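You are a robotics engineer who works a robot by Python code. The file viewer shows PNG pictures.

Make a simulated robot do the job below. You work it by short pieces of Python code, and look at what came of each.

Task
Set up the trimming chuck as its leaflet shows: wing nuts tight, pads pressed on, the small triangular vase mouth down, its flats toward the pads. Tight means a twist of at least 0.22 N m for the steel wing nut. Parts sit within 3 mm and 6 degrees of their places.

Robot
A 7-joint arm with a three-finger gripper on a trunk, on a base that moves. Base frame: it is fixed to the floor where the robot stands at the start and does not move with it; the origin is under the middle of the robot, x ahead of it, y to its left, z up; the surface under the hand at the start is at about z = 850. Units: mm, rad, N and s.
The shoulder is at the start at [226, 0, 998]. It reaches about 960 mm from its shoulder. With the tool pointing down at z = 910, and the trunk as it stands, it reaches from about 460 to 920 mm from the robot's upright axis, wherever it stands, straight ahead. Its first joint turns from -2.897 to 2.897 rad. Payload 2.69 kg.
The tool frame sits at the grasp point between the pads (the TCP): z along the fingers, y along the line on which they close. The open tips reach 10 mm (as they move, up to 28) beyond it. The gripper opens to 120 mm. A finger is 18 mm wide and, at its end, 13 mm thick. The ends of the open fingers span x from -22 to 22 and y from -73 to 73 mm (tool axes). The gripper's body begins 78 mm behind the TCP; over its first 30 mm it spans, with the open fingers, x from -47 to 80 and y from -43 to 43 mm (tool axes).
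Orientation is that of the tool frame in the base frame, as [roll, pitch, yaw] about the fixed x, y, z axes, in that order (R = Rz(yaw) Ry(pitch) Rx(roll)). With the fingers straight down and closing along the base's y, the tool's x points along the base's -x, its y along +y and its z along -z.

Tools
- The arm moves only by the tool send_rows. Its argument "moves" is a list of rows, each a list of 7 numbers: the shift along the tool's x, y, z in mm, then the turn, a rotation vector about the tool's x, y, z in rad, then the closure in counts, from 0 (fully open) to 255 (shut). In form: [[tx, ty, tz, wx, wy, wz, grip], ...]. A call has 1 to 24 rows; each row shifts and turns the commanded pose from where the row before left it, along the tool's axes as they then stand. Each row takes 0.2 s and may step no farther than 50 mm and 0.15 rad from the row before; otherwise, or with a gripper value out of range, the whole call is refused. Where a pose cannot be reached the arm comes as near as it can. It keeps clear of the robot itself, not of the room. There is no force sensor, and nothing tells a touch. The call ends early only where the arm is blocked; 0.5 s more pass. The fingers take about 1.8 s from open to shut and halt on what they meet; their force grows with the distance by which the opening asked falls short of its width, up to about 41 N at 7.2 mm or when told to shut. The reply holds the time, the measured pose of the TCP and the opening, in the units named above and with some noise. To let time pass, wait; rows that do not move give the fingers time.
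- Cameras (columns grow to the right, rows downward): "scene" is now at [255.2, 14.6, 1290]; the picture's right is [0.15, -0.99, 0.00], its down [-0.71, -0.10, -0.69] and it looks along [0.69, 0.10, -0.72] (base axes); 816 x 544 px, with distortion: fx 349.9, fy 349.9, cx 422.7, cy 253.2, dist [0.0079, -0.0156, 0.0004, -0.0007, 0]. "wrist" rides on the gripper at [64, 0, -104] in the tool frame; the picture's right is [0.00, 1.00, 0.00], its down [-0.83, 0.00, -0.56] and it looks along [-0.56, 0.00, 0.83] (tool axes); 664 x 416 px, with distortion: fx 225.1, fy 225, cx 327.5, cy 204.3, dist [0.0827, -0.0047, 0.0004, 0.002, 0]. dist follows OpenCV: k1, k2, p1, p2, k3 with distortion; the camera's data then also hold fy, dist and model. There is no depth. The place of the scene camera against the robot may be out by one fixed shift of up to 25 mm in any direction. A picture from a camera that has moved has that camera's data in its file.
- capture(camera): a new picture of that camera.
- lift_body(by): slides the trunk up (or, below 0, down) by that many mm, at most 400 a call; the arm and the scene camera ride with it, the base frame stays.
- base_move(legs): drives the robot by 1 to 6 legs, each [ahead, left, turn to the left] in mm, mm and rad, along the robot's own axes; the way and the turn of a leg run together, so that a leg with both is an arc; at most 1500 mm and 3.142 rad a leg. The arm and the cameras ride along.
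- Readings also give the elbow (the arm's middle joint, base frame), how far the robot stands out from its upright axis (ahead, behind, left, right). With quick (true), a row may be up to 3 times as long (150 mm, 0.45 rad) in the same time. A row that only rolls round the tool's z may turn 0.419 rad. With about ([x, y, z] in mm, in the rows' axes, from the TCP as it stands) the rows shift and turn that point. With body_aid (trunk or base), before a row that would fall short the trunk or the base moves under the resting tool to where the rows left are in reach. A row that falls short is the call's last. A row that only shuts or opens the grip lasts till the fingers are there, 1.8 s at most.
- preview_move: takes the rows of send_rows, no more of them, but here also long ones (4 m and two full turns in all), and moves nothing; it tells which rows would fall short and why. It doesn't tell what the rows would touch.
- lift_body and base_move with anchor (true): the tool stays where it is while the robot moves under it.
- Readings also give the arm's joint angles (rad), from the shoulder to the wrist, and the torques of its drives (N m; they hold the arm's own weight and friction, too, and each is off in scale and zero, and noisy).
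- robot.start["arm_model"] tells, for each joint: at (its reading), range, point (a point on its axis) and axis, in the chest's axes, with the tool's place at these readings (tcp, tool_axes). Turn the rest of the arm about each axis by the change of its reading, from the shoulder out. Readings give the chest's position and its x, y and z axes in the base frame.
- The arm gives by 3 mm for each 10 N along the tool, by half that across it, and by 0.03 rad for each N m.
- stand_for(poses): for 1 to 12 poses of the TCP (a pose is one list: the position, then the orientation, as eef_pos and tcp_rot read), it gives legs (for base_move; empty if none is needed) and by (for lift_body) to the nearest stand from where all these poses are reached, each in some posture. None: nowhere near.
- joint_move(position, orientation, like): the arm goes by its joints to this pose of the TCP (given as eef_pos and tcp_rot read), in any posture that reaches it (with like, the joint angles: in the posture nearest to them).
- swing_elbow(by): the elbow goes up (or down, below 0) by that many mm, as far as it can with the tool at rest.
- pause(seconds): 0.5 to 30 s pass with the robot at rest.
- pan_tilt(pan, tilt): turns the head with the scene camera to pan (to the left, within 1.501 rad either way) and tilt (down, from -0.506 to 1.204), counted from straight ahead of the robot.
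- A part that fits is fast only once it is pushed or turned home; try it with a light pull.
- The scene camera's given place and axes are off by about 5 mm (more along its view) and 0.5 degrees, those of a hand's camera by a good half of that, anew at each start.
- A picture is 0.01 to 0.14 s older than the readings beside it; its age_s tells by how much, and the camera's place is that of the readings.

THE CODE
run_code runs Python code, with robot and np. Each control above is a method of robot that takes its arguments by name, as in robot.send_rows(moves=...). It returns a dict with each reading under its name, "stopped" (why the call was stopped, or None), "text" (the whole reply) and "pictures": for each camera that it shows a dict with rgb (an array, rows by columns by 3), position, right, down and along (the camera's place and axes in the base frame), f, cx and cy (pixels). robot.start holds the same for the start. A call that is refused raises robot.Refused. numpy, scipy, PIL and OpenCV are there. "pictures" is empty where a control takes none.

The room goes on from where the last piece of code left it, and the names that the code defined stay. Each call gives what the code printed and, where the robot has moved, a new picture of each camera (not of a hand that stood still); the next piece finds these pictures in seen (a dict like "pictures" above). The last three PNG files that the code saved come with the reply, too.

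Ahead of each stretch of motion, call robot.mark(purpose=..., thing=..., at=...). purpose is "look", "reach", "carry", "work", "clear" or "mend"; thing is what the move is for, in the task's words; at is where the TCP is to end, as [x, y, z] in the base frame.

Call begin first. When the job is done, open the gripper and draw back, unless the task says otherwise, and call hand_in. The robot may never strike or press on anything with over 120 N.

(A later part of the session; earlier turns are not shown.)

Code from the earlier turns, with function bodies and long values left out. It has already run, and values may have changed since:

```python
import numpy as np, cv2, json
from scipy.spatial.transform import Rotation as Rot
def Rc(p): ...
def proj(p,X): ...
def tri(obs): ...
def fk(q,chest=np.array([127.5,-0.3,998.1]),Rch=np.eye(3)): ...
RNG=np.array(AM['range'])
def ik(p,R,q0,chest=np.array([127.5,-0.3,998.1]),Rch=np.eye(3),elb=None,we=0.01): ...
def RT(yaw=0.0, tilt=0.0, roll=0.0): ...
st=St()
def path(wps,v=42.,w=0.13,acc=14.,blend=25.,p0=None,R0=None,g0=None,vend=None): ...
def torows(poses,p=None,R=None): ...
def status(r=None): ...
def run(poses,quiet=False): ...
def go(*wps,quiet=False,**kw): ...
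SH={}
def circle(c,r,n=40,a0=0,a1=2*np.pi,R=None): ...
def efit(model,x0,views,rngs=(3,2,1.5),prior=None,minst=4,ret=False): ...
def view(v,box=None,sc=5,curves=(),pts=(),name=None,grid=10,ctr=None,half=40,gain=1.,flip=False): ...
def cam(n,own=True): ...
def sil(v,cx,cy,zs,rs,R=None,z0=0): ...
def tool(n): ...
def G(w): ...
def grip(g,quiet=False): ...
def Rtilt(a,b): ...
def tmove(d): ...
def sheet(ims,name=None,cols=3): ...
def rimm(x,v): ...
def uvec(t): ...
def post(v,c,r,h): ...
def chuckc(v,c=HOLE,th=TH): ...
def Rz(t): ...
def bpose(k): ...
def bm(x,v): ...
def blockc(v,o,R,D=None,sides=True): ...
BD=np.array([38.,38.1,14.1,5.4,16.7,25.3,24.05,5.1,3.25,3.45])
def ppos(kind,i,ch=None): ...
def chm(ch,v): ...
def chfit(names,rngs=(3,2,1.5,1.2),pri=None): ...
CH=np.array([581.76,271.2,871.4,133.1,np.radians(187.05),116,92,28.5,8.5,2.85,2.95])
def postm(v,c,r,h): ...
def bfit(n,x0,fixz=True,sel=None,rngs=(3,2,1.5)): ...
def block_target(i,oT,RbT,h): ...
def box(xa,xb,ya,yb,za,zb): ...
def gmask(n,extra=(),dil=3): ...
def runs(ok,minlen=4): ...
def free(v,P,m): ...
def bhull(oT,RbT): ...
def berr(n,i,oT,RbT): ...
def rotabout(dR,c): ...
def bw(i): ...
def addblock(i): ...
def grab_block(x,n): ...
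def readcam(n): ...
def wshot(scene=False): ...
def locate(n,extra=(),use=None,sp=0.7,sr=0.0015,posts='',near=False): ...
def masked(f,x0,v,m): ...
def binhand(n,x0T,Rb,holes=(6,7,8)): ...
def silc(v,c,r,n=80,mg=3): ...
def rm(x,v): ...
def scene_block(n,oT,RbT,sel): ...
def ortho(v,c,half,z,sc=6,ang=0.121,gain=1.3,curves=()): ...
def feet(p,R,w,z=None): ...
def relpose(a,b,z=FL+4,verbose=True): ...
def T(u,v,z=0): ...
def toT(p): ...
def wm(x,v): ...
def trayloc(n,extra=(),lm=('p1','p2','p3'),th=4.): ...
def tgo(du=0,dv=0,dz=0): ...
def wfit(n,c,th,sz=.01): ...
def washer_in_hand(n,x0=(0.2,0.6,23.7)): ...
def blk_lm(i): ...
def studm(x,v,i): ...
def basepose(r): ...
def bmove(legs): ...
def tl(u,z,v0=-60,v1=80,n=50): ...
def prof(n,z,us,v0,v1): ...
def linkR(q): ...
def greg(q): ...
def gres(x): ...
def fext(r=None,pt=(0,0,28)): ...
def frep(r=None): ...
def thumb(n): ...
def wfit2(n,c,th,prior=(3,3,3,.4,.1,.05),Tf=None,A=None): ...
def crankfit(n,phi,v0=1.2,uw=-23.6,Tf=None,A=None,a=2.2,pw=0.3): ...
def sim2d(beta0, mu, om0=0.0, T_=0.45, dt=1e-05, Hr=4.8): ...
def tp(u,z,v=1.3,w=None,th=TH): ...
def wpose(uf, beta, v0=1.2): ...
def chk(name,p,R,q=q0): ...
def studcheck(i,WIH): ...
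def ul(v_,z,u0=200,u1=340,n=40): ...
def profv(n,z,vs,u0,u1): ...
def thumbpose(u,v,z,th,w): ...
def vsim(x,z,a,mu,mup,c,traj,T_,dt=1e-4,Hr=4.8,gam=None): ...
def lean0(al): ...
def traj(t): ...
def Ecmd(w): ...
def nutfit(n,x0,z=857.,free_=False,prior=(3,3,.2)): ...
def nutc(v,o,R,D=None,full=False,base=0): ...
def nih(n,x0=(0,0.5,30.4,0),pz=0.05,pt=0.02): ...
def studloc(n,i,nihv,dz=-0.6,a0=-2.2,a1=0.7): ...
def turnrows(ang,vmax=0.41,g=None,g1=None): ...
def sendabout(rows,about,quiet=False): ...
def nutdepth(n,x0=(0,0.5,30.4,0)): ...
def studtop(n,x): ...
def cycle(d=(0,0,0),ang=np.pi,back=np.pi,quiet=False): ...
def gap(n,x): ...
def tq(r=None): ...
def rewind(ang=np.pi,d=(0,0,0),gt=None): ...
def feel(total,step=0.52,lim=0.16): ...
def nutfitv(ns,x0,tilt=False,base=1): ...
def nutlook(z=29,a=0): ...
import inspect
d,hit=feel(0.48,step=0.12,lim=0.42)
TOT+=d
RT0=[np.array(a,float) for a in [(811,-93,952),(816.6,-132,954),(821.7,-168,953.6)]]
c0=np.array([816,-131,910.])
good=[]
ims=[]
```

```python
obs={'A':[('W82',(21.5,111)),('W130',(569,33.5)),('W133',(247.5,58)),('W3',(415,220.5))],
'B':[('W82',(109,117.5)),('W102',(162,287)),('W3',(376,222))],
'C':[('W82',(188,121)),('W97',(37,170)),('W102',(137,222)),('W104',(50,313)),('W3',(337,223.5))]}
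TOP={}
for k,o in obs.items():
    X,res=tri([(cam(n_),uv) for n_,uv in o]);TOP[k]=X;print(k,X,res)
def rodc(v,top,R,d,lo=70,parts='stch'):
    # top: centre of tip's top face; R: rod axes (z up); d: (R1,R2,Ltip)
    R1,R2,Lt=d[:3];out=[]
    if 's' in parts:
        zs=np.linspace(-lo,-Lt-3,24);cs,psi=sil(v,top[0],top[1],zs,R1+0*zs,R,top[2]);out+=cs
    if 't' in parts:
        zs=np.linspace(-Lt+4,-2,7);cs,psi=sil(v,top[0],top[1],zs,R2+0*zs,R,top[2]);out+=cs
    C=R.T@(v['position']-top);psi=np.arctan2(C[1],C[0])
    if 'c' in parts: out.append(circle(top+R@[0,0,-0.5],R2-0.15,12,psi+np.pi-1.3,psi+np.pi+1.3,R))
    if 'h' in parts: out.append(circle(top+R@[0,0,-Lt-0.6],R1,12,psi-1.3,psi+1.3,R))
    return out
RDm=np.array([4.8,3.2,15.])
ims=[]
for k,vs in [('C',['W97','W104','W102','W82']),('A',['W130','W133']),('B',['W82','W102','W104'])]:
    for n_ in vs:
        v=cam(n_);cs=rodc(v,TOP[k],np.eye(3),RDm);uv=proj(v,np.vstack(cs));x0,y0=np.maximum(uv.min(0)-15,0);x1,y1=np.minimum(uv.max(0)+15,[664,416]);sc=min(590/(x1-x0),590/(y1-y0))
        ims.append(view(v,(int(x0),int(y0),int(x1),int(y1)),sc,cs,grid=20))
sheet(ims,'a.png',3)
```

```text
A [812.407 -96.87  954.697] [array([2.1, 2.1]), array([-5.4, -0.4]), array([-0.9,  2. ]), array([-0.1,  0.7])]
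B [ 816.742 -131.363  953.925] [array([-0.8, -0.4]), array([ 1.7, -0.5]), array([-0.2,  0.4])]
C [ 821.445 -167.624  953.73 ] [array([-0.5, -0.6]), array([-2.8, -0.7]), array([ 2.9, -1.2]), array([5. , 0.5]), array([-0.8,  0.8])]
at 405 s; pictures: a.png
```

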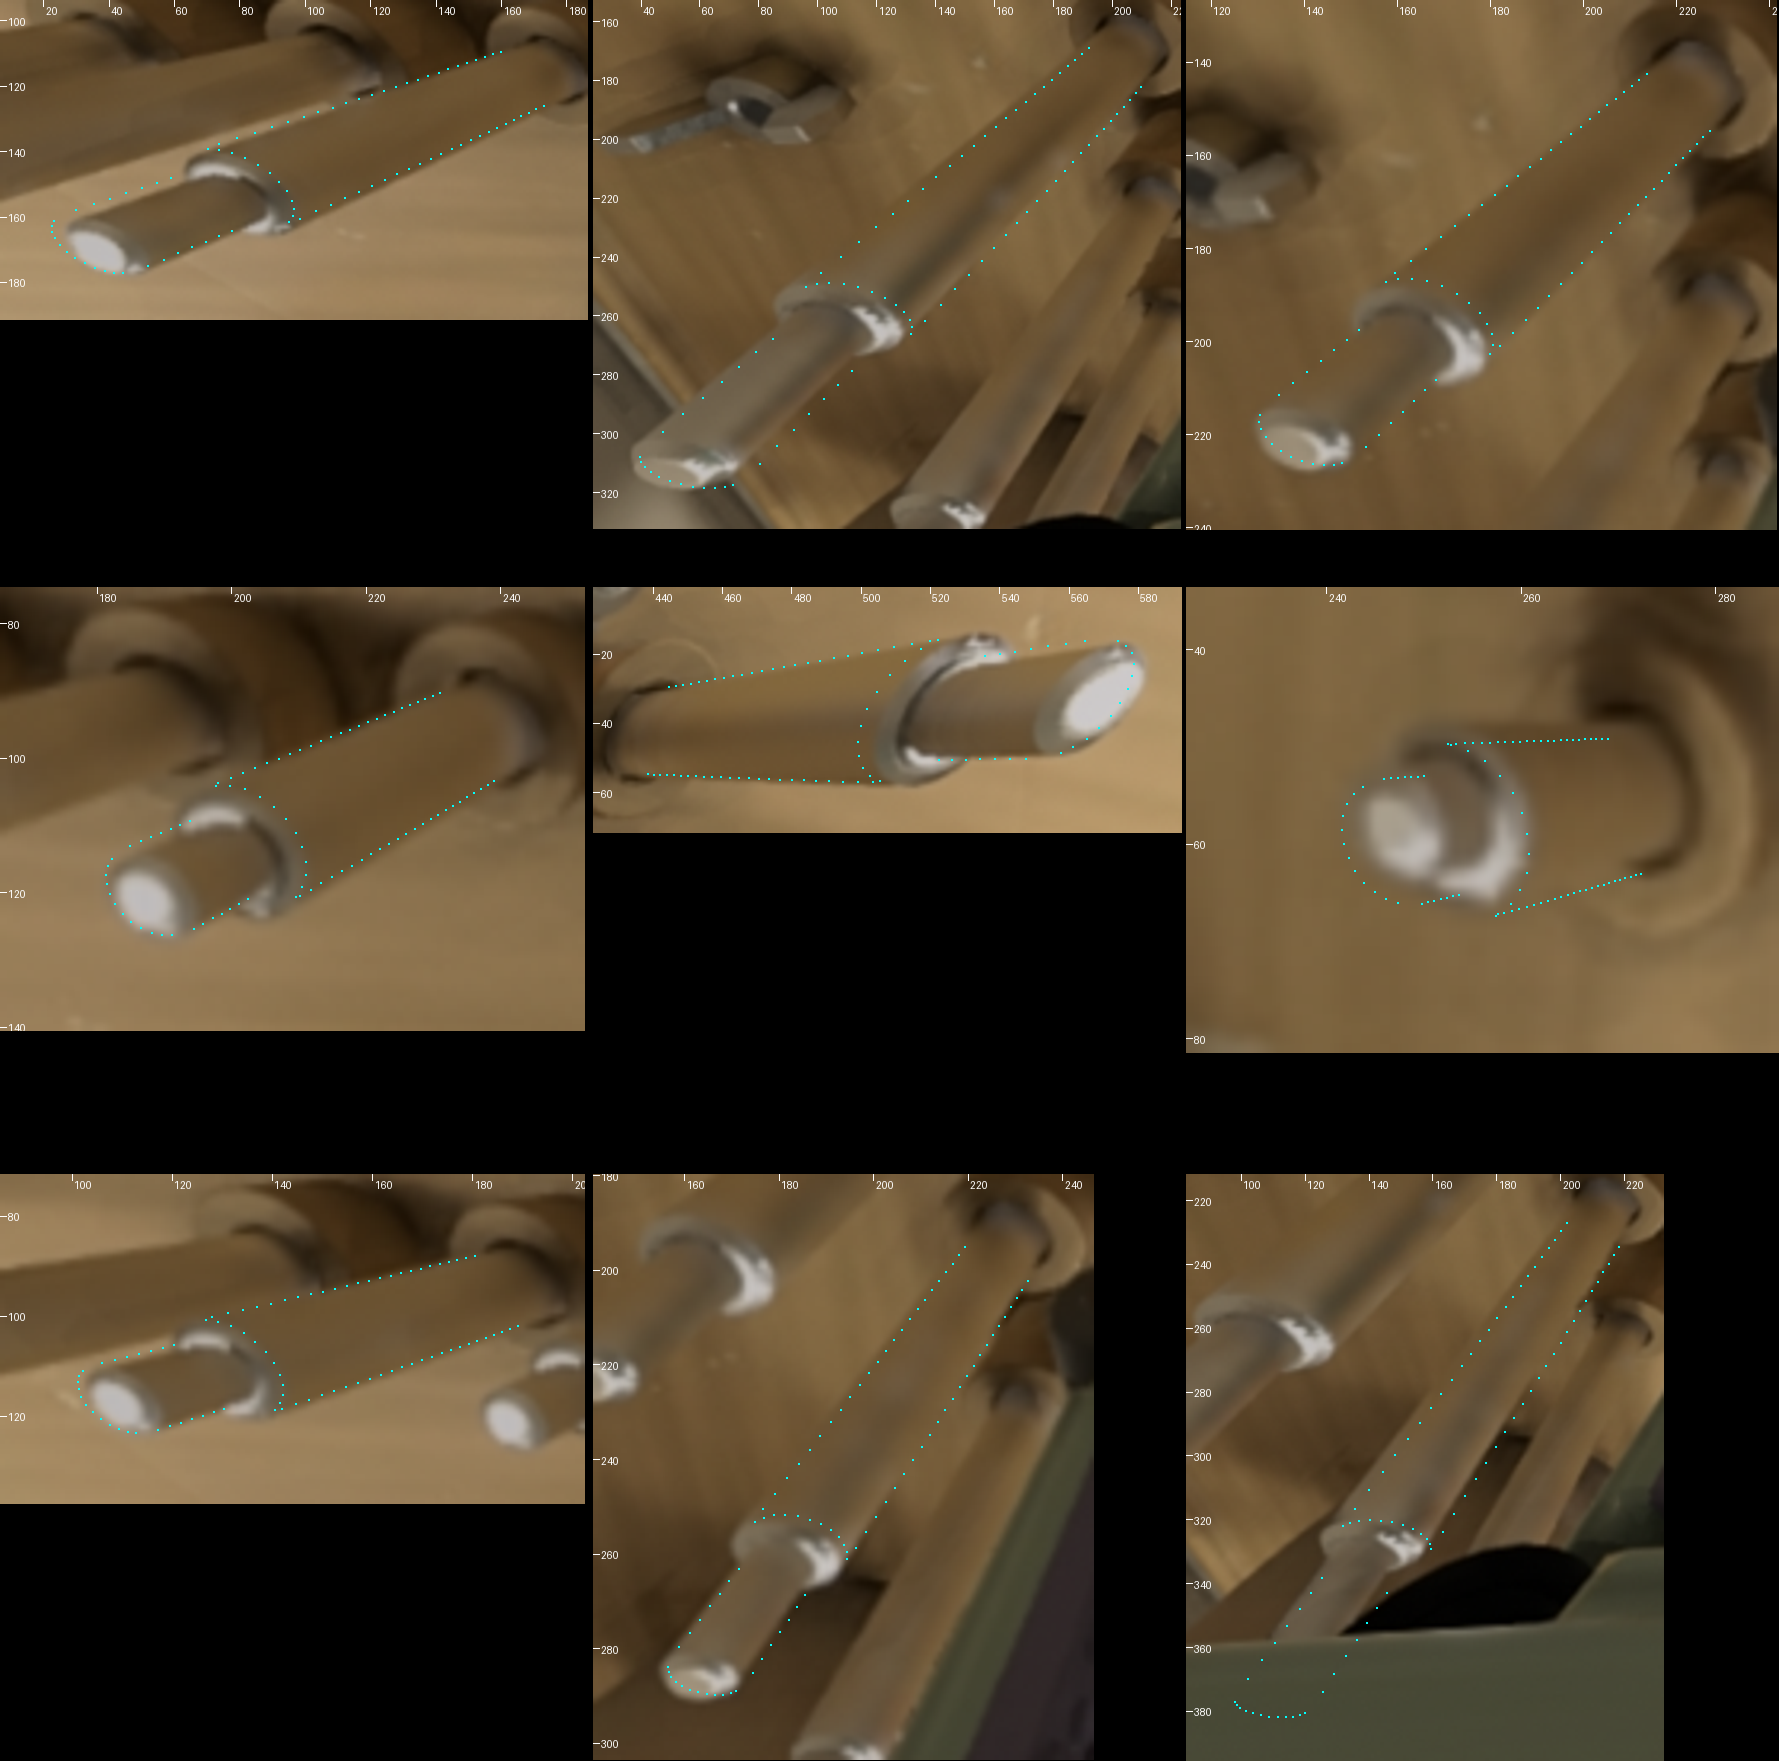

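```python
ims=[]
for k,n_,d0 in [('C','W97',(0,0)),('C','W104',(0.6,0)),('C','W102',(0.6,0)),('C','W82',(0,0)),('A','W130',(0,0)),('B','W82',(0,0))]:
    v=cam(n_)
    def f(x,v): return [(c,None) for c in rodc(v,np.array([x[0],x[1],954.]),Rtilt(x[2],x[3]),x[4:7],lo=66)]
    x,rms=efit(f,[TOP[k][0]+d0[0],TOP[k][1]+d0[1],0,0,4.75,2.95,13.6],[v],(4,3,2,1.5),prior=[3,3,.01,.01,1,1,2],minst=2)
    print(k,n_,x.round(3),round(rms,2))
    cs=[c for c,_ in f(x,v)];uv=proj(v,np.vstack(cs));x0,y0=np.maximum(uv.min(0)-15,0);x1,y1=np.minimum(uv.max(0)+15,[664,416]);sc=min(590/(x1-x0),590/(y1-y0))
    ims.append(view(v,(int(x0),int(y0),int(x1),int(y1)),sc,cs,grid=20))
sheet(ims,'a.png',3)
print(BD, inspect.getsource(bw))
```

```text
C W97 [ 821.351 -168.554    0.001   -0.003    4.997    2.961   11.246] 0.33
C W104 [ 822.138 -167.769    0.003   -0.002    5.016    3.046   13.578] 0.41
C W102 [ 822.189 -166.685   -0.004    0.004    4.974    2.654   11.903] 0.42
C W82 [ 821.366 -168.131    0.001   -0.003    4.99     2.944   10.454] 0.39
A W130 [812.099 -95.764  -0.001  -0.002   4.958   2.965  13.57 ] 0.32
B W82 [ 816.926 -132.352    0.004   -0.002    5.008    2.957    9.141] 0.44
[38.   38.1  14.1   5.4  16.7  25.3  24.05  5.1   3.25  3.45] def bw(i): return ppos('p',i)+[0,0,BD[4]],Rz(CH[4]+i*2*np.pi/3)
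at 405 s; pictures: a.png
```

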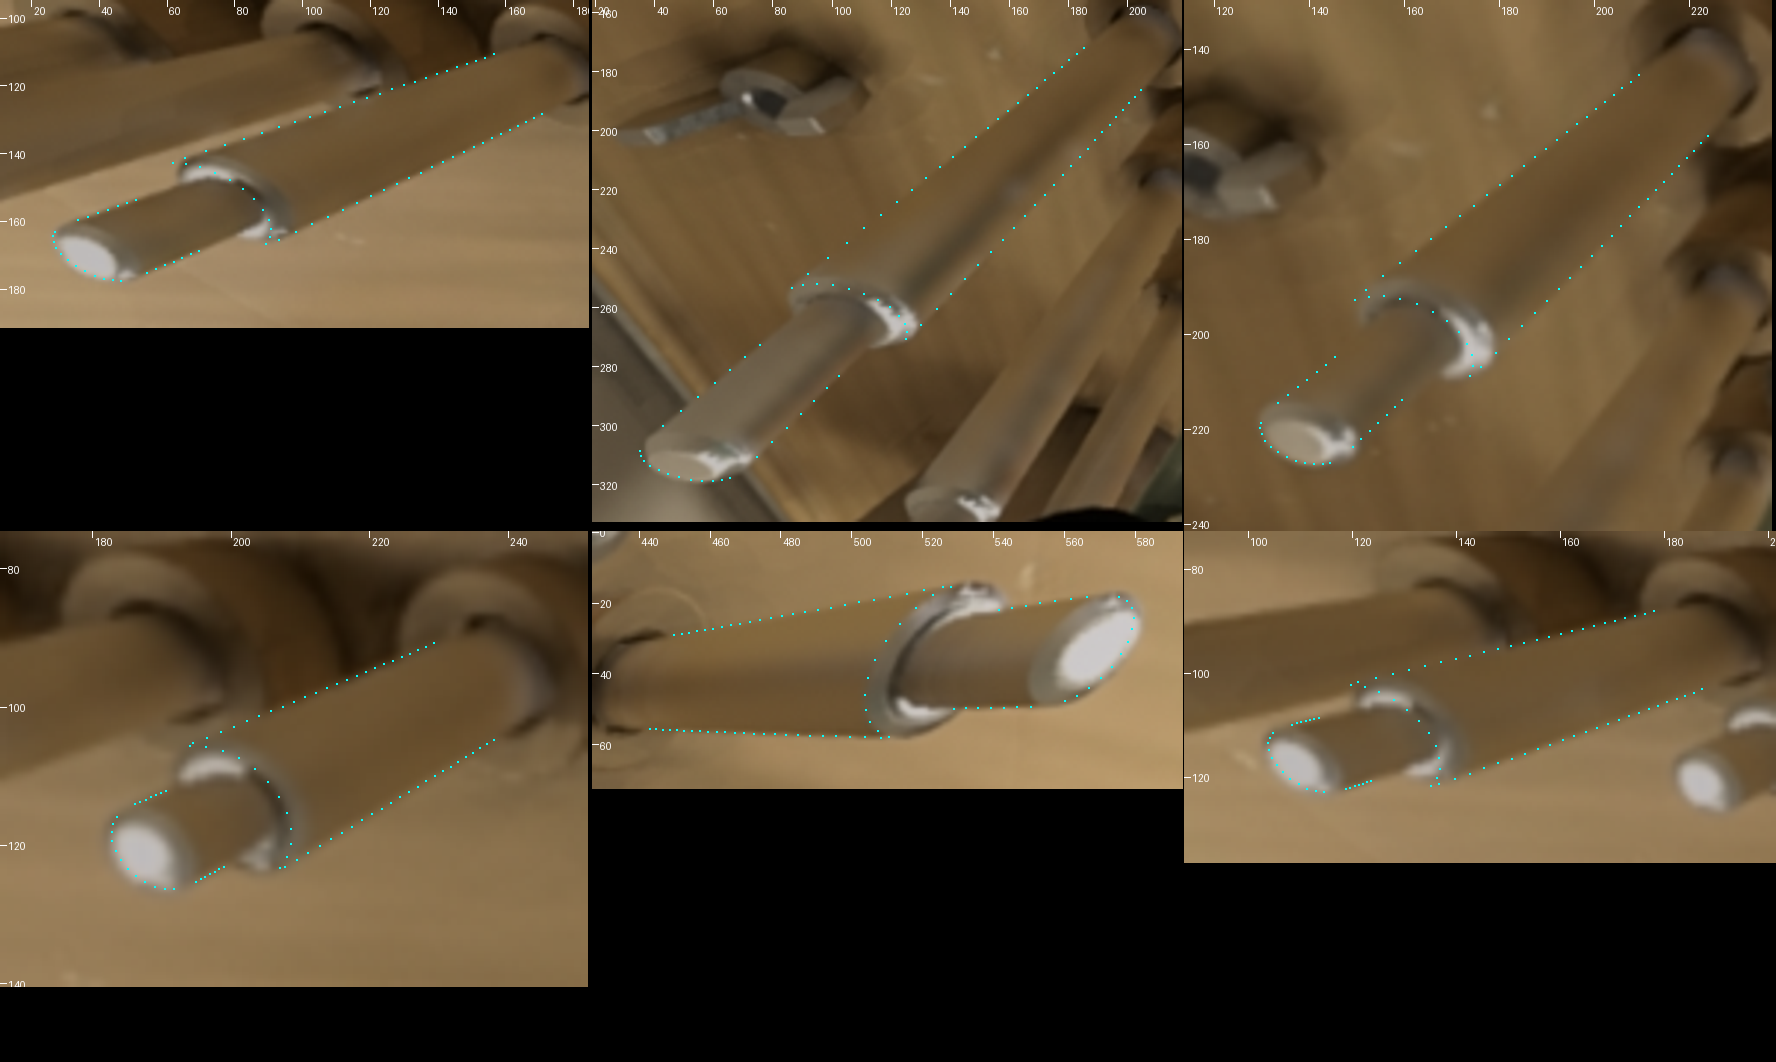

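```python
view(cam('S134'),(95,45,355,235),6,grid=0,name='a.png')
ROD={'A':np.array([812.3,-96.1,954.]),'B':np.array([816.9,-132.0,954.]),'C':np.array([821.5,-168.0,954.])}
def hole(i): return np.r_[CH[:2],888.1]+uvec(CH[4]+i*2*np.pi/3)*(92-25.3)
print([hole(i) for i in range(3)])
r=st.last;ch=np.array(r['chest position']);print(ch,r['elbow'] if 'elbow' in r else [k for k in r])
q0=np.array(r['joint angles'])
```

```text
[array([515.564, 263.014, 888.1  ]), array([621.948, 217.966, 888.1  ]), array([607.768, 332.62 , 888.1  ])]
[ 158.1 -110.1 1000.6] [299.7, 240.2, 1077.6]
at 405 s; pictures: a.png
```

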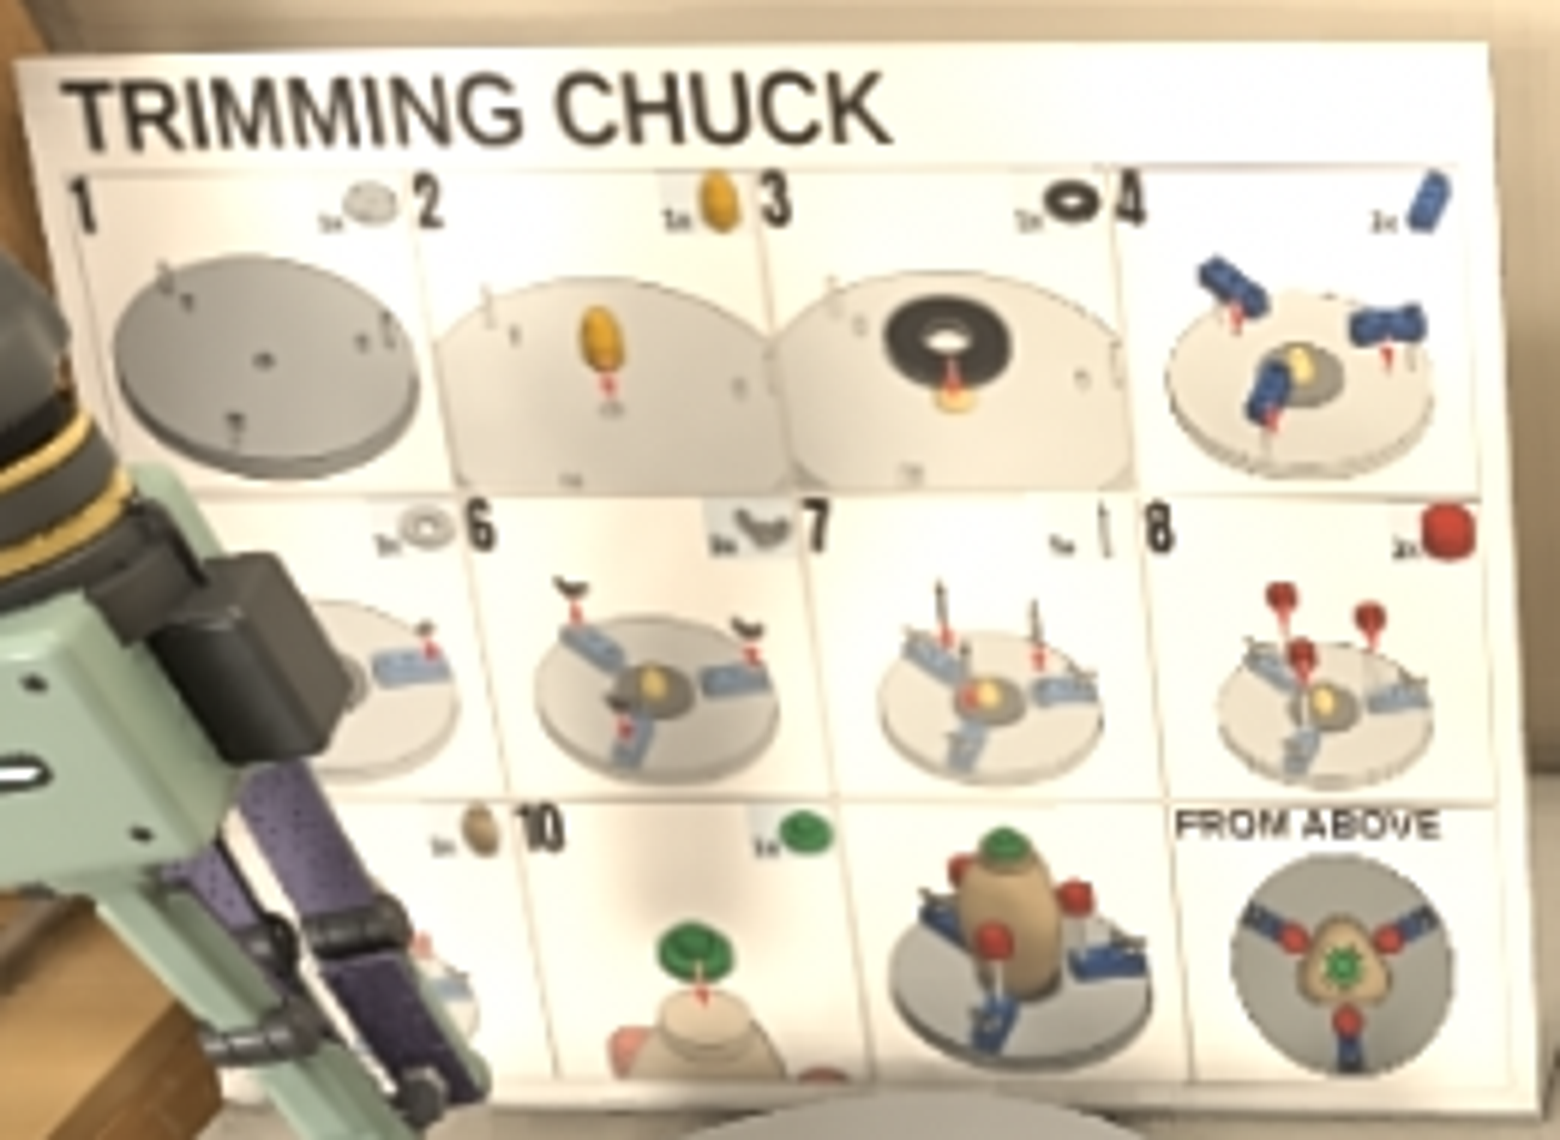

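```python
print(RNG)
TH=np.radians(35);GP=np.array([0,0.6,10.])
def rodpose(bottom,yaw,th=TH,h=63): 
    R=RT(yaw,th);return np.array(bottom,float)+[0,0,h]-R@GP,R
for yaw in (1.69,):
    q=q0.copy()
    for name,b in [('C',ROD['C']-[0,0,97]),('h2',hole(2)-[0,0,16.7]),('B',ROD['B']-[0,0,97]),('h0',hole(0)-[0,0,16.7]),('A',ROD['A']-[0,0,97]),('h1',hole(1)-[0,0,16.7])]:
        p,R=rodpose(b,yaw);q,e1,e2,el=ik(p,R,q,chest=ch);t,_,pts,_=fk(q,ch);print(yaw,name,p.round(0),q.round(2),round(e1,1),round(e2,3),el.round(0),pts[5].round(0))
p,R=rodpose(ROD['C']-[0,0,97],1.69)
wps=[(st.p+[0,0,45],st.R,G(34)),([640,300,1000],RT(0.95,0.1),G(34)),([700,20,1010],RT(1.35,0.42),G(34)),([790,-160,1000],RT(1.65,0.6),G(34)),(p+[0,0,40],R,G(30))]
ps=path(wps,blend=50);print(len(ps));print(robot.preview_move(moves=torows(ps))['text'])
```

```text
[[-2.862  2.862]
 [-1.152  2.164]
 [-2.566  2.566]
 [ 0.035  2.566]
 [-2.862  2.862]
 [-2.007  2.007]
 [-3.002  3.002]]
1.69 C [ 823. -174.  928.] [-0.29  1.97  1.8   1.25  1.46  2.01  0.62] 0.0 0.0 [ 589.  -47. 1133.] [ 839. -308. 1121.]
1.69 h2 [609. 327. 943.] [-1.66  2.04  1.58  1.83  1.7   1.62  1.29] 0.0 0.0 [ 265.  213. 1164.] [ 625.  193. 1135.]
1.69 B [ 818. -138.  928.] [-0.39  1.96  1.76  1.33  1.49  2.01  0.63] 0.0 0.0 [ 581.  -14. 1133.] [ 834. -272. 1121.]
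1.69 h0 [517. 257. 943.] [-1.88  1.85  1.31  2.22  1.74  1.88  1.17] 0.0 0.0 [ 187.  227. 1110.] [ 533.  123. 1135.]
1.69 A [ 814. -102.  928.] [-0.49  1.95  1.72  1.39  1.53  2.01  0.66] 0.0 0.0 [ 571.   17. 1131.] [ 830. -236. 1121.]
1.69 h1 [623. 212. 943.] [-1.53  1.96  1.45  2.01  1.68  1.86  1.02] 0.0 0.0 [ 306.  219. 1142.] [ 639.   78. 1135.]
19
every row is in reach
at 405 s; pictures: scene, wrist
```

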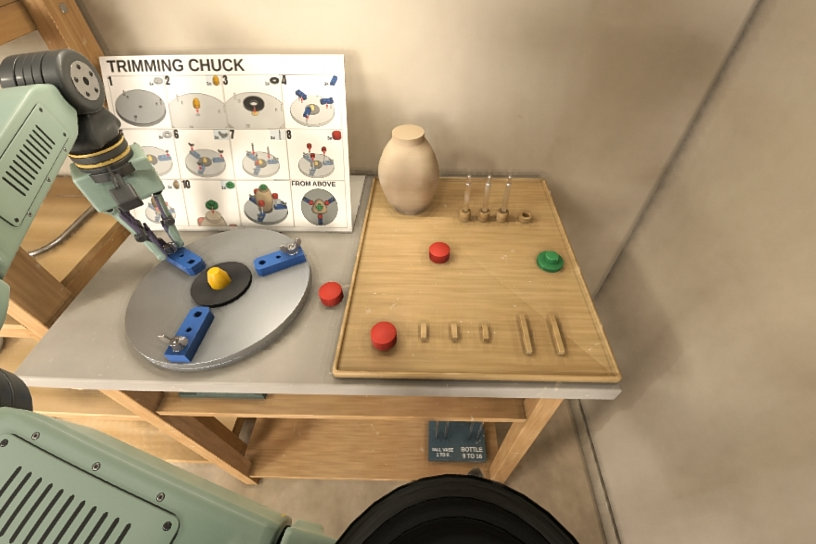

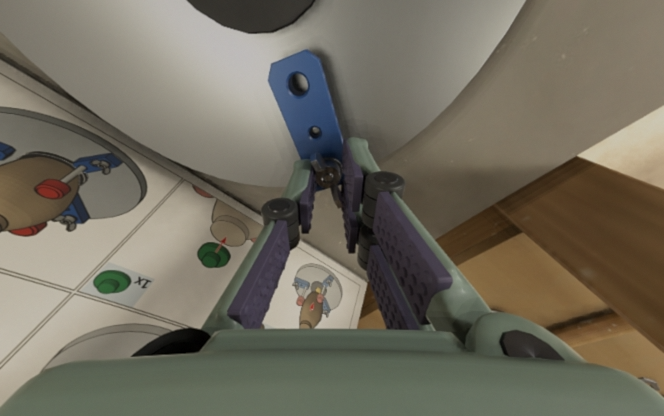

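```python
for yaw in (0.12,0.5,0.9,1.3):
    q=q0.copy()
    for name,b in [('A',ROD['A']-[0,0,97]),('h2',hole(2)-[0,0,16.7]),('B',ROD['B']-[0,0,97]),('h1',hole(1)-[0,0,16.7]),('C',ROD['C']-[0,0,97]),('h0',hole(0)-[0,0,16.7])]:
        p,R=rodpose(b,yaw if name[0]=='h' else 0.121);q,e1,e2,el=ik(p,R,q0,chest=ch);t,_,pts,_=fk(q,ch)
        if name[0]=='h' or yaw==0.12: print(yaw,name,p.round(0),q.round(2),round(e1,1),round(e2,3),el.round(0),pts[5].round(0))
```

```text
0.12 A [807. -97. 928.] [-1.04  1.72  1.33  2.06  1.88  1.46  1.98] 0.0 0.0 [ 467.  178. 1063.] [ 673. -114. 1121.]
0.12 h2 [602. 331. 943.] [-1.98  1.53  1.18  1.91  1.57  1.35  3.  ] 16.4 0.085 [ 145.  234. 1000.] [ 476.  286. 1136.]
0.12 B [ 811. -133.  928.] [-0.95  1.74  1.35  2.04  1.89  1.49  1.91] 0.0 0.0 [ 492.  157. 1069.] [ 677. -150. 1121.]
0.12 h1 [616. 217. 943.] [-1.94  1.48  1.13  2.14  1.59  1.41  2.83] 0.0 0.0 [156. 237. 983.] [ 482.  200. 1135.]
0.12 C [ 816. -169.  928.] [-0.85  1.76  1.36  2.01  1.9   1.51  1.85] 0.0 0.0 [ 516.  132. 1074.] [ 682. -186. 1121.]
0.12 h0 [510. 262. 943.] [-2.11  1.26  0.95  2.2   1.57  1.66  3.  ] 8.8 0.038 [104. 204. 910.] [ 382.  234. 1139.]
0.5 h2 [603. 329. 943.] [-1.97  1.56  1.2   1.97  1.72  1.38  2.65] 0.0 0.0 [ 147.  234. 1009.] [ 485.  265. 1135.]
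0.5 h1 [617. 215. 943.] [-1.9   1.56  1.16  2.23  1.77  1.48  2.33] 0.0 0.0 [ 171.  241. 1012.] [ 499.  150. 1135.]
0.5 h0 [511. 260. 943.] [-2.2   1.44  1.08  2.3   1.67  1.51  2.59] 0.0 0.0 [ 71. 198. 970.] [ 392.  195. 1135.]
0.9 h2 [605. 328. 943.] [-1.9   1.64  1.25  2.01  1.89  1.5   2.14] 0.0 0.0 [ 173.  240. 1037.] [ 521.  222. 1135.]
0.9 h1 [619. 213. 943.] [-1.79  1.66  1.21  2.24  1.87  1.66  1.83] 0.0 0.0 [ 213.  246. 1047.] [ 535.  107. 1135.]
0.9 h0 [512. 258. 943.] [-2.12  1.54  1.11  2.36  1.82  1.64  2.08] 0.0 0.0 [  97.  214. 1005.] [ 429.  152. 1135.]
1.3 h2 [607. 327. 943.] [-1.78  1.73  1.32  1.96  1.94  1.68  1.7 ] 0.0 0.0 [ 218.  243. 1067.] [ 571.  197. 1135.]
1.3 h1 [621. 212. 943.] [-1.65  1.78  1.29  2.16  1.85  1.83  1.4 ] 0.0 0.0 [ 264.  242. 1084.] [ 585.   82. 1135.]
1.3 h0 [515. 257. 943.] [-1.99  1.66  1.18  2.32  1.86  1.82  1.6 ] 0.0 0.0 [ 143.  230. 1047.] [ 478.  127. 1135.]
at 405 s; pictures: none, as the robot has not moved
```

```python
robot.mark(purpose='clear',thing='wing nut',at=[626.5,378.0,965.0])
grip(G(34),quiet=True)
pA,RA=rodpose(ROD['A']-[0,0,97],0.121)
OFF=np.array([0.3,1.0,3.3])
pre=pA-RA[:,2]*58-OFF
robot.mark(purpose='reach',thing='rod',at=[float(v) for v in pA])
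wps=[(st.p+[0,0,50],st.R,G(34)),([630,290,1000],RT(0.7,0.1),G(30)),([680,0,1015],RT(0.3,0.5),G(22)),(pre-RA[:,2]*30,RA,G(22)),(pre,RA,G(22))]
ps=path(wps,blend=50);print(len(ps));t=robot.preview_move(moves=torows(ps))['text'];print(t)
if t.startswith('every'):
    run(ps);n=wshot(scene=True)
    v=cam(n);cs=rodc(v,ROD['A'],np.eye(3),[5,3,13.5])+rodc(v,ROD['B'],np.eye(3),[5,3,13.5])
    view(v,(230,40,430,260),5,cs,name='a.png',grid=20)
```

```text
17
every row is in reach
t 409.1 pos [ 771.3 -103.5  975.7] err [-2.054 -1.097  3.298] roterr [0.001 0.003 0.007] w 22.2 stop None
  q [-1.101, 1.864, 1.246, 2.108, 1.717, 1.463, 1.939] tau [-0.45, 18.6, -13.07, -2.5, 1.33, -0.43, 0.06] chest z 999.1
W144 tool [ 771.81 -103.15  975.67] tool-cmd [-1.54 -0.74  3.27] [1.  3.1 5.2] | read-tool [-0.5 -0.4  0. ]
at 409 s; pictures: scene, wrist, a.png
```

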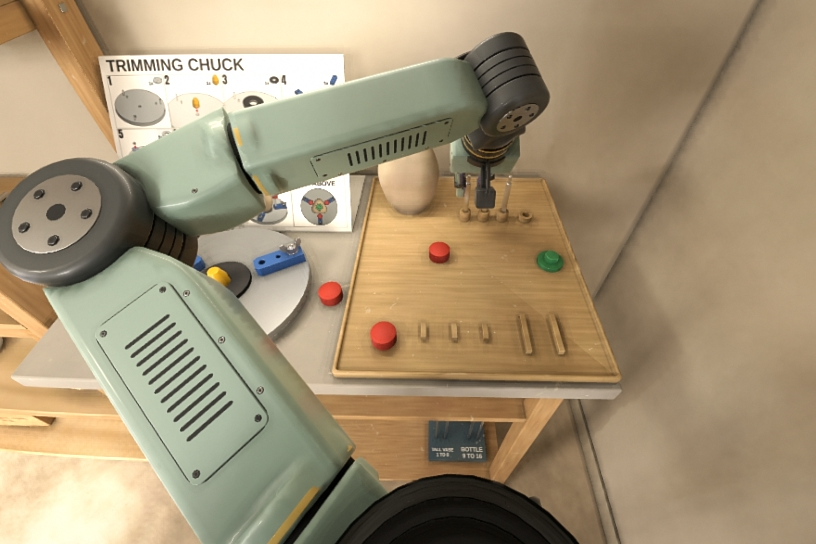

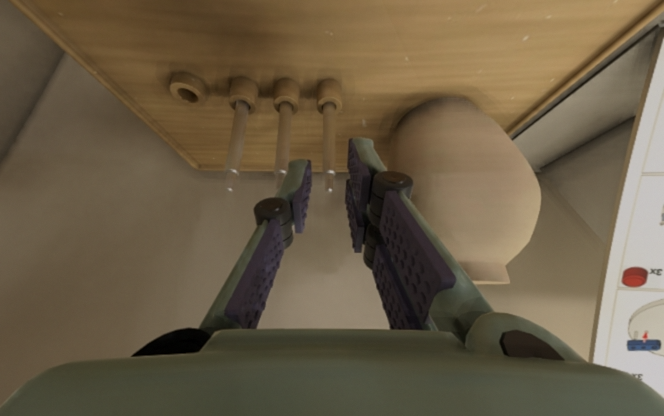

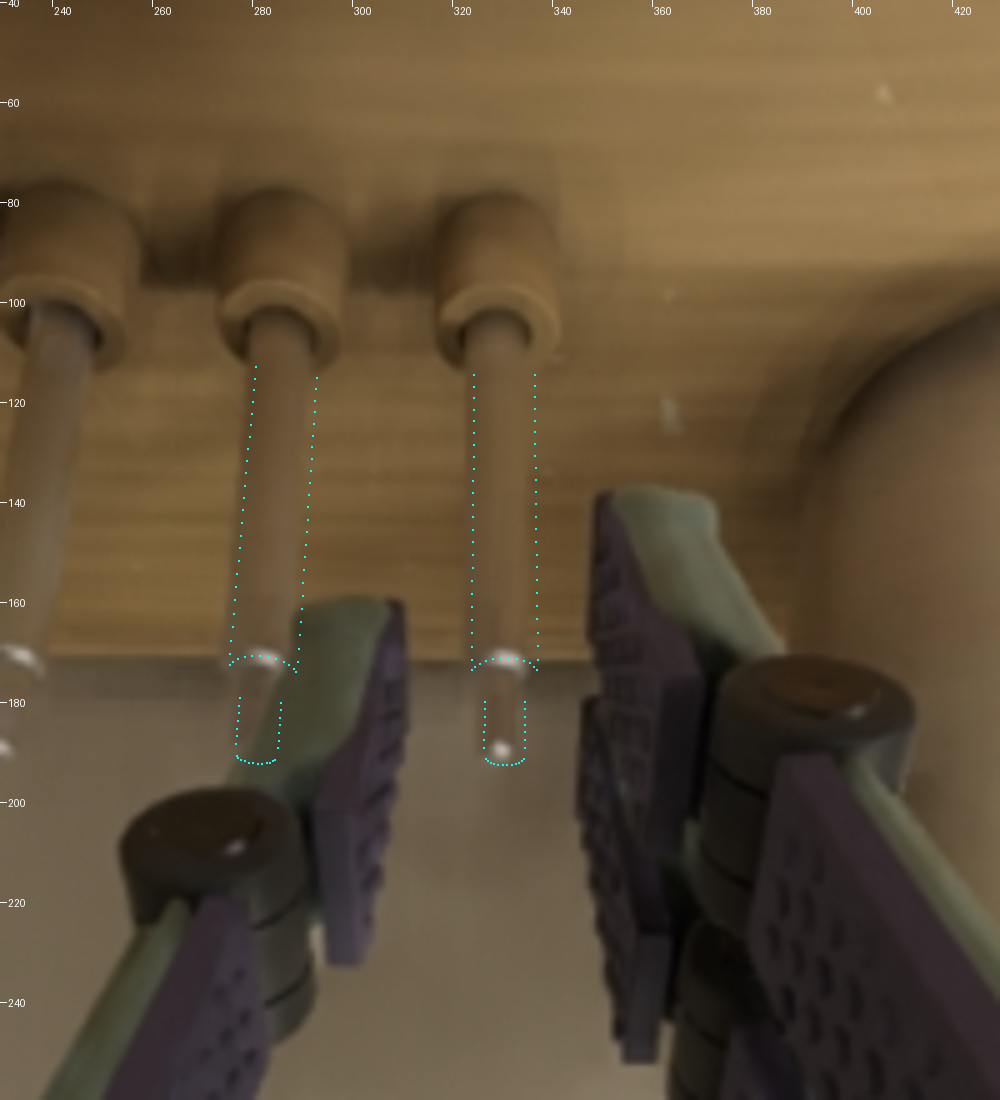

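```python
RDm=[5,2.97,13.5]
def rodfit(n,top,lo=68,parts='s',hi=None):
    v=cam(n);pt,Rt=tool(n);s_=Rt[:,1].copy();s_[2]=0;s_/=np.linalg.norm(s_);h_=np.cross(s_,[0,0,1.])
    def g(x):
        R=Rot.from_rotvec(h_*x[1]).as_matrix();return top+s_*x[0]+R@[0,0,34.]-np.array([0,0,34.]),R
    def f(x,v):
        t,R=g(x);cs=rodc(v,t,R,RDm,lo=lo,parts=parts);return [(c if hi is None else c[c[:,2]<hi],None) for c in cs]
    x,rms=efit(f,[0,0],[v],(3,2,1.5),prior=[3,.03],minst=1.5)
    t,R=g(x);gp=t-R@[0,0,34.];print('rod shift',x.round(3),round(rms,2),'grip pt',gp.round(2),'in tool',(Rt.T@(gp-pt)).round(2))
    return gp,[c for c,_ in f(x,v)]
gp,cs=rodfit(n,ROD['A'])
GP=np.array([0,0,10.])
pt,Rt=tool(n);d=gp-(pt+Rt@GP);print(d)
go((st.p+d+[-0.5,-0.3,0.3],RA,G(21)),v=22,acc=9);frep()
n=wshot()
gp,cs=rodfit(n,gp+[0,0,34],hi=903)
view(cam(n),(250,40,410,260),5,cs,name='a.png',grid=20)
```

```text
rod shift [-1.569  0.001] 0.37 grip pt [812.5  -97.66 920.  ] in tool [-1.9   0.25 69.15]
[ 35.022   4.76  -47.464]
t 410.4 pos [808.3 -96.9 928.4] err [0.423 1.044 3.161] roterr [0.001 0.003 0.007] w 22.2 stop None
  q [-1.056, 1.808, 1.375, 2.051, 1.829, 1.386, 1.951] tau [-0.13, 20.55, -14.02, -2.18, 1.38, -0.41, 0.05] chest z 999.1
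F(u,v,z) [ 0.2  0.1 -0.1] [ 0.04  0.01 -0.15 -0.35 -0.09 -0.01 -0.05]
W145 tool [808.06 -96.56 928.24] tool-cmd [0.18 1.39 3.  ] [0.4 4.3 5.4] | read-tool [ 0.2 -0.3  0.2]
rod shift [ 1.629 -0.017] 0.31 grip pt [812.29 -96.04 920.  ] in tool [ 1.19 -0.03  9.2 ]
at 410 s; pictures: scene, wrist, a.png
```

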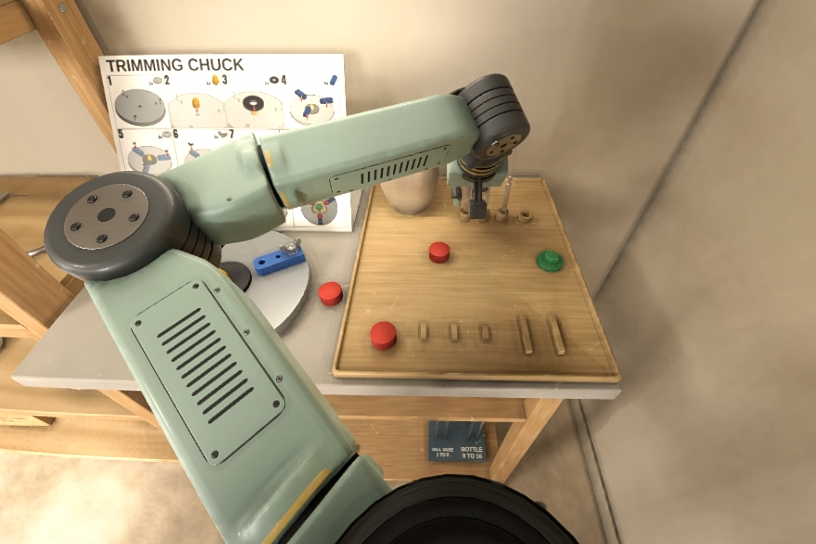

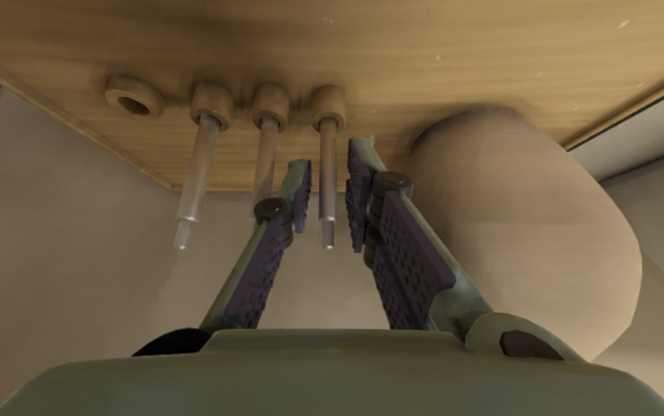

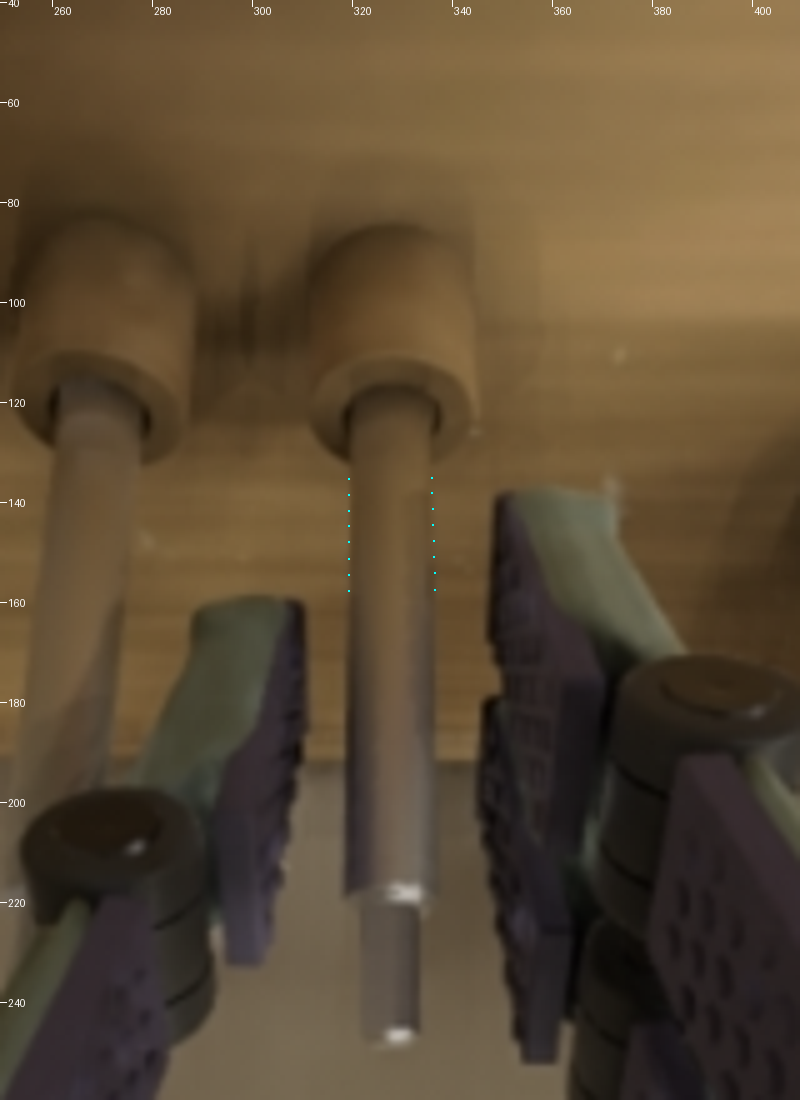

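```python
gp,cs=rodfit(n,ROD['A'],parts='stc')
# depth from the top's height and collar circle
v=cam(n)
def f(x,v):
    c=np.array([x[0],x[1],x[2]]);psi=np.arctan2(*(v['position']-c)[[1,0]]);zs=np.linspace(860,x[2]-2,8)
    return [(circle(c,x[3],30,psi-1.9,psi+1.9),None),(circle(c,x[4],20,psi-1.9,psi+1.9),None),(circle([x[0],x[1],857],x[3],20,psi-1.2,psi+1.2),None)]+[(c_,None) for c_ in sil(v,x[0],x[1],zs,x[3]+0*zs)[0]]
x,rms=efit(f,[812.3,-96.5,875,11,6],[v],(4,3,2,1.5),prior=[3,3,3,2,2],minst=2);print('collar',x.round(2),rms)
im1=view(v,(290,70,370,260),5,cs+[c for c,_ in f(x,v)],grid=20)
robot.mark(purpose='reach',thing='rod',at=[808.1,-96.6,928.2])
grip(G(2));frep()
n=wshot()
gp,cs=rodfit(n,ROD['A'],parts='stc')
im2=view(cam(n),(290,70,370,260),5,cs,grid=20)
sheet([im1,im2,view(cam(n),(290,70,370,260),5,grid=20)],'a.png',3)
```

```text
rod shift [-0.415 -0.001] 0.43 grip pt [812.35 -96.51 920.  ] in tool [ 1.19 -0.51  9.2 ]
collar [812.28 -96.58 877.09  10.13   6.25] 0.3960058081037574
t 411.4 pos [808.2 -97.2 928.5] err [0.323 0.744 3.261] roterr [-0.001  0.003 -0.002] w 9.6 stop None
  q [-1.056, 1.808, 1.375, 2.053, 1.829, 1.384, 1.957] tau [-0.13, 20.69, -14.18, -2.64, 1.22, -0.36, 0.06] chest z 999.1
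F(u,v,z) [ 0.8 -0.  -0.4] [ 0.04  0.17 -0.31 -0.81 -0.25  0.04 -0.04]
W146 tool [807.6  -96.7  929.35] tool-cmd [-0.27  1.24  4.11] [-0.3  3.2 -2.3] | read-tool [ 0.6 -0.5 -0.8]
rod shift [ 0.02  -0.006] 0.41 grip pt [812.3  -96.08 920.  ] in tool [ 1.45  0.06 10.38]
at 411 s; pictures: scene, wrist, a.png
```

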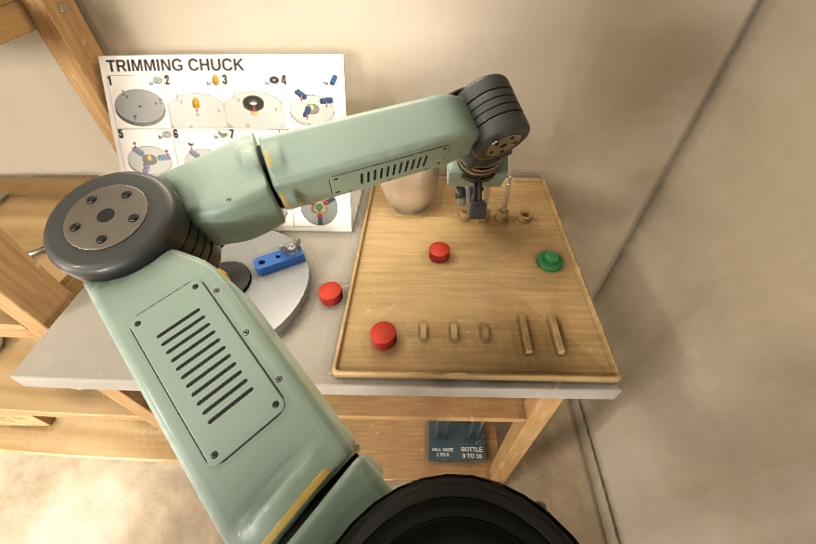

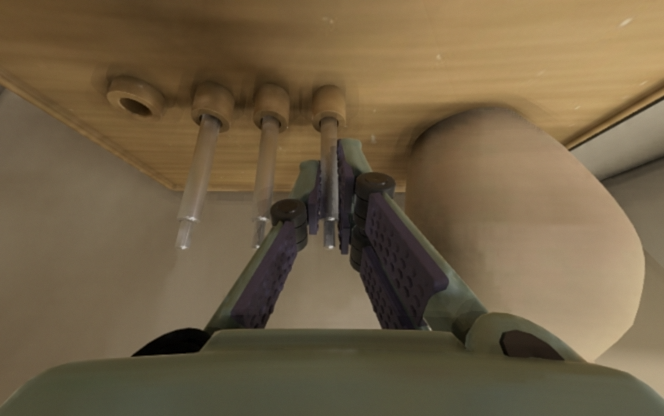

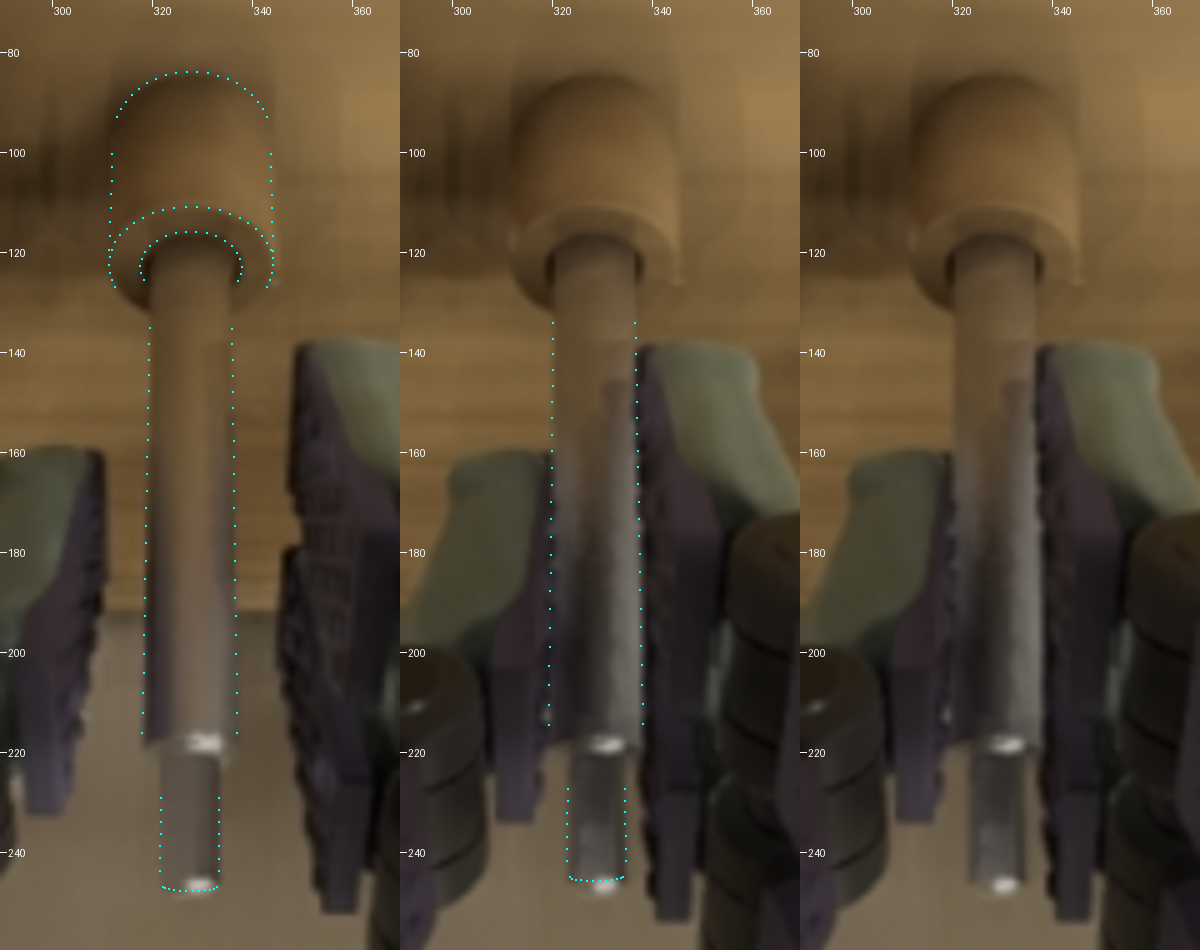

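```python
def rodinhand(ns,top,tilt=0.):
    B=[];A=[]
    for n_ in ns:
        pt,Rt=tool(n_);B.append(Rt.T@(np.r_[top[:2],857.]-pt));A.append(Rt.T@np.array([0,0,1.]))
    B=np.mean(B,0);A=np.mean(A,0);return B,A/np.linalg.norm(A)
BT,RV=rodinhand(['W145','W146'],np.array([812.3,-96.4,954]));print(BT,RV)
BT[1]=-0.35;RV[1]=0.0065;RV/=np.linalg.norm(RV)
pt,Rt=tool('W146');Rr=Rot.from_rotvec(np.cross(Rt[:,1],[0,0,1.])*-0.006).as_matrix();print('axis by fit',Rt.T@Rr[:,2],'bottom by fit',Rt.T@(gp-Rr[:,2]*63-pt))
def upright(R,rv):
    a=R@rv;return Rot.from_rotvec(np.cross(a,[0,0,1.])).as_matrix()@R
def bpose(b,yaw,off=np.zeros(3)):
    R=upright(RT(yaw,TH),RV);return np.array(b,float)-R@BT-off,R
H=hole(2);pf,Rf=bpose(H+[0,0,12],1.3,np.array([0,1,4.]))
robot.mark(purpose='carry',thing='rod',at=[float(v) for v in bpose(H-[0,0,16.7],1.3)[0]])
wps=[(st.p+[0,0,30],st.R,st.g,14),(st.p+[-3,0,62],st.R,st.g),(*bpose([725,-55,940],0.35),st.g),(*bpose([640,170,940],0.95),st.g),(pf+[0,-4,28],Rf,st.g),(pf,Rf,st.g,20)]
ps=path(wps,blend=40);print(len(ps));t=robot.preview_move(moves=torows(ps)[:24])['text'];print(t)
```

```text
[37.296 -0.357 61.51 ] [-0.571  0.001 -0.821]
axis by fit [-0.571  0.006 -0.821] bottom by fit [37.419 -0.327 62.1  ]
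18
every row is in reach
at 411 s; pictures: scene, wrist
```

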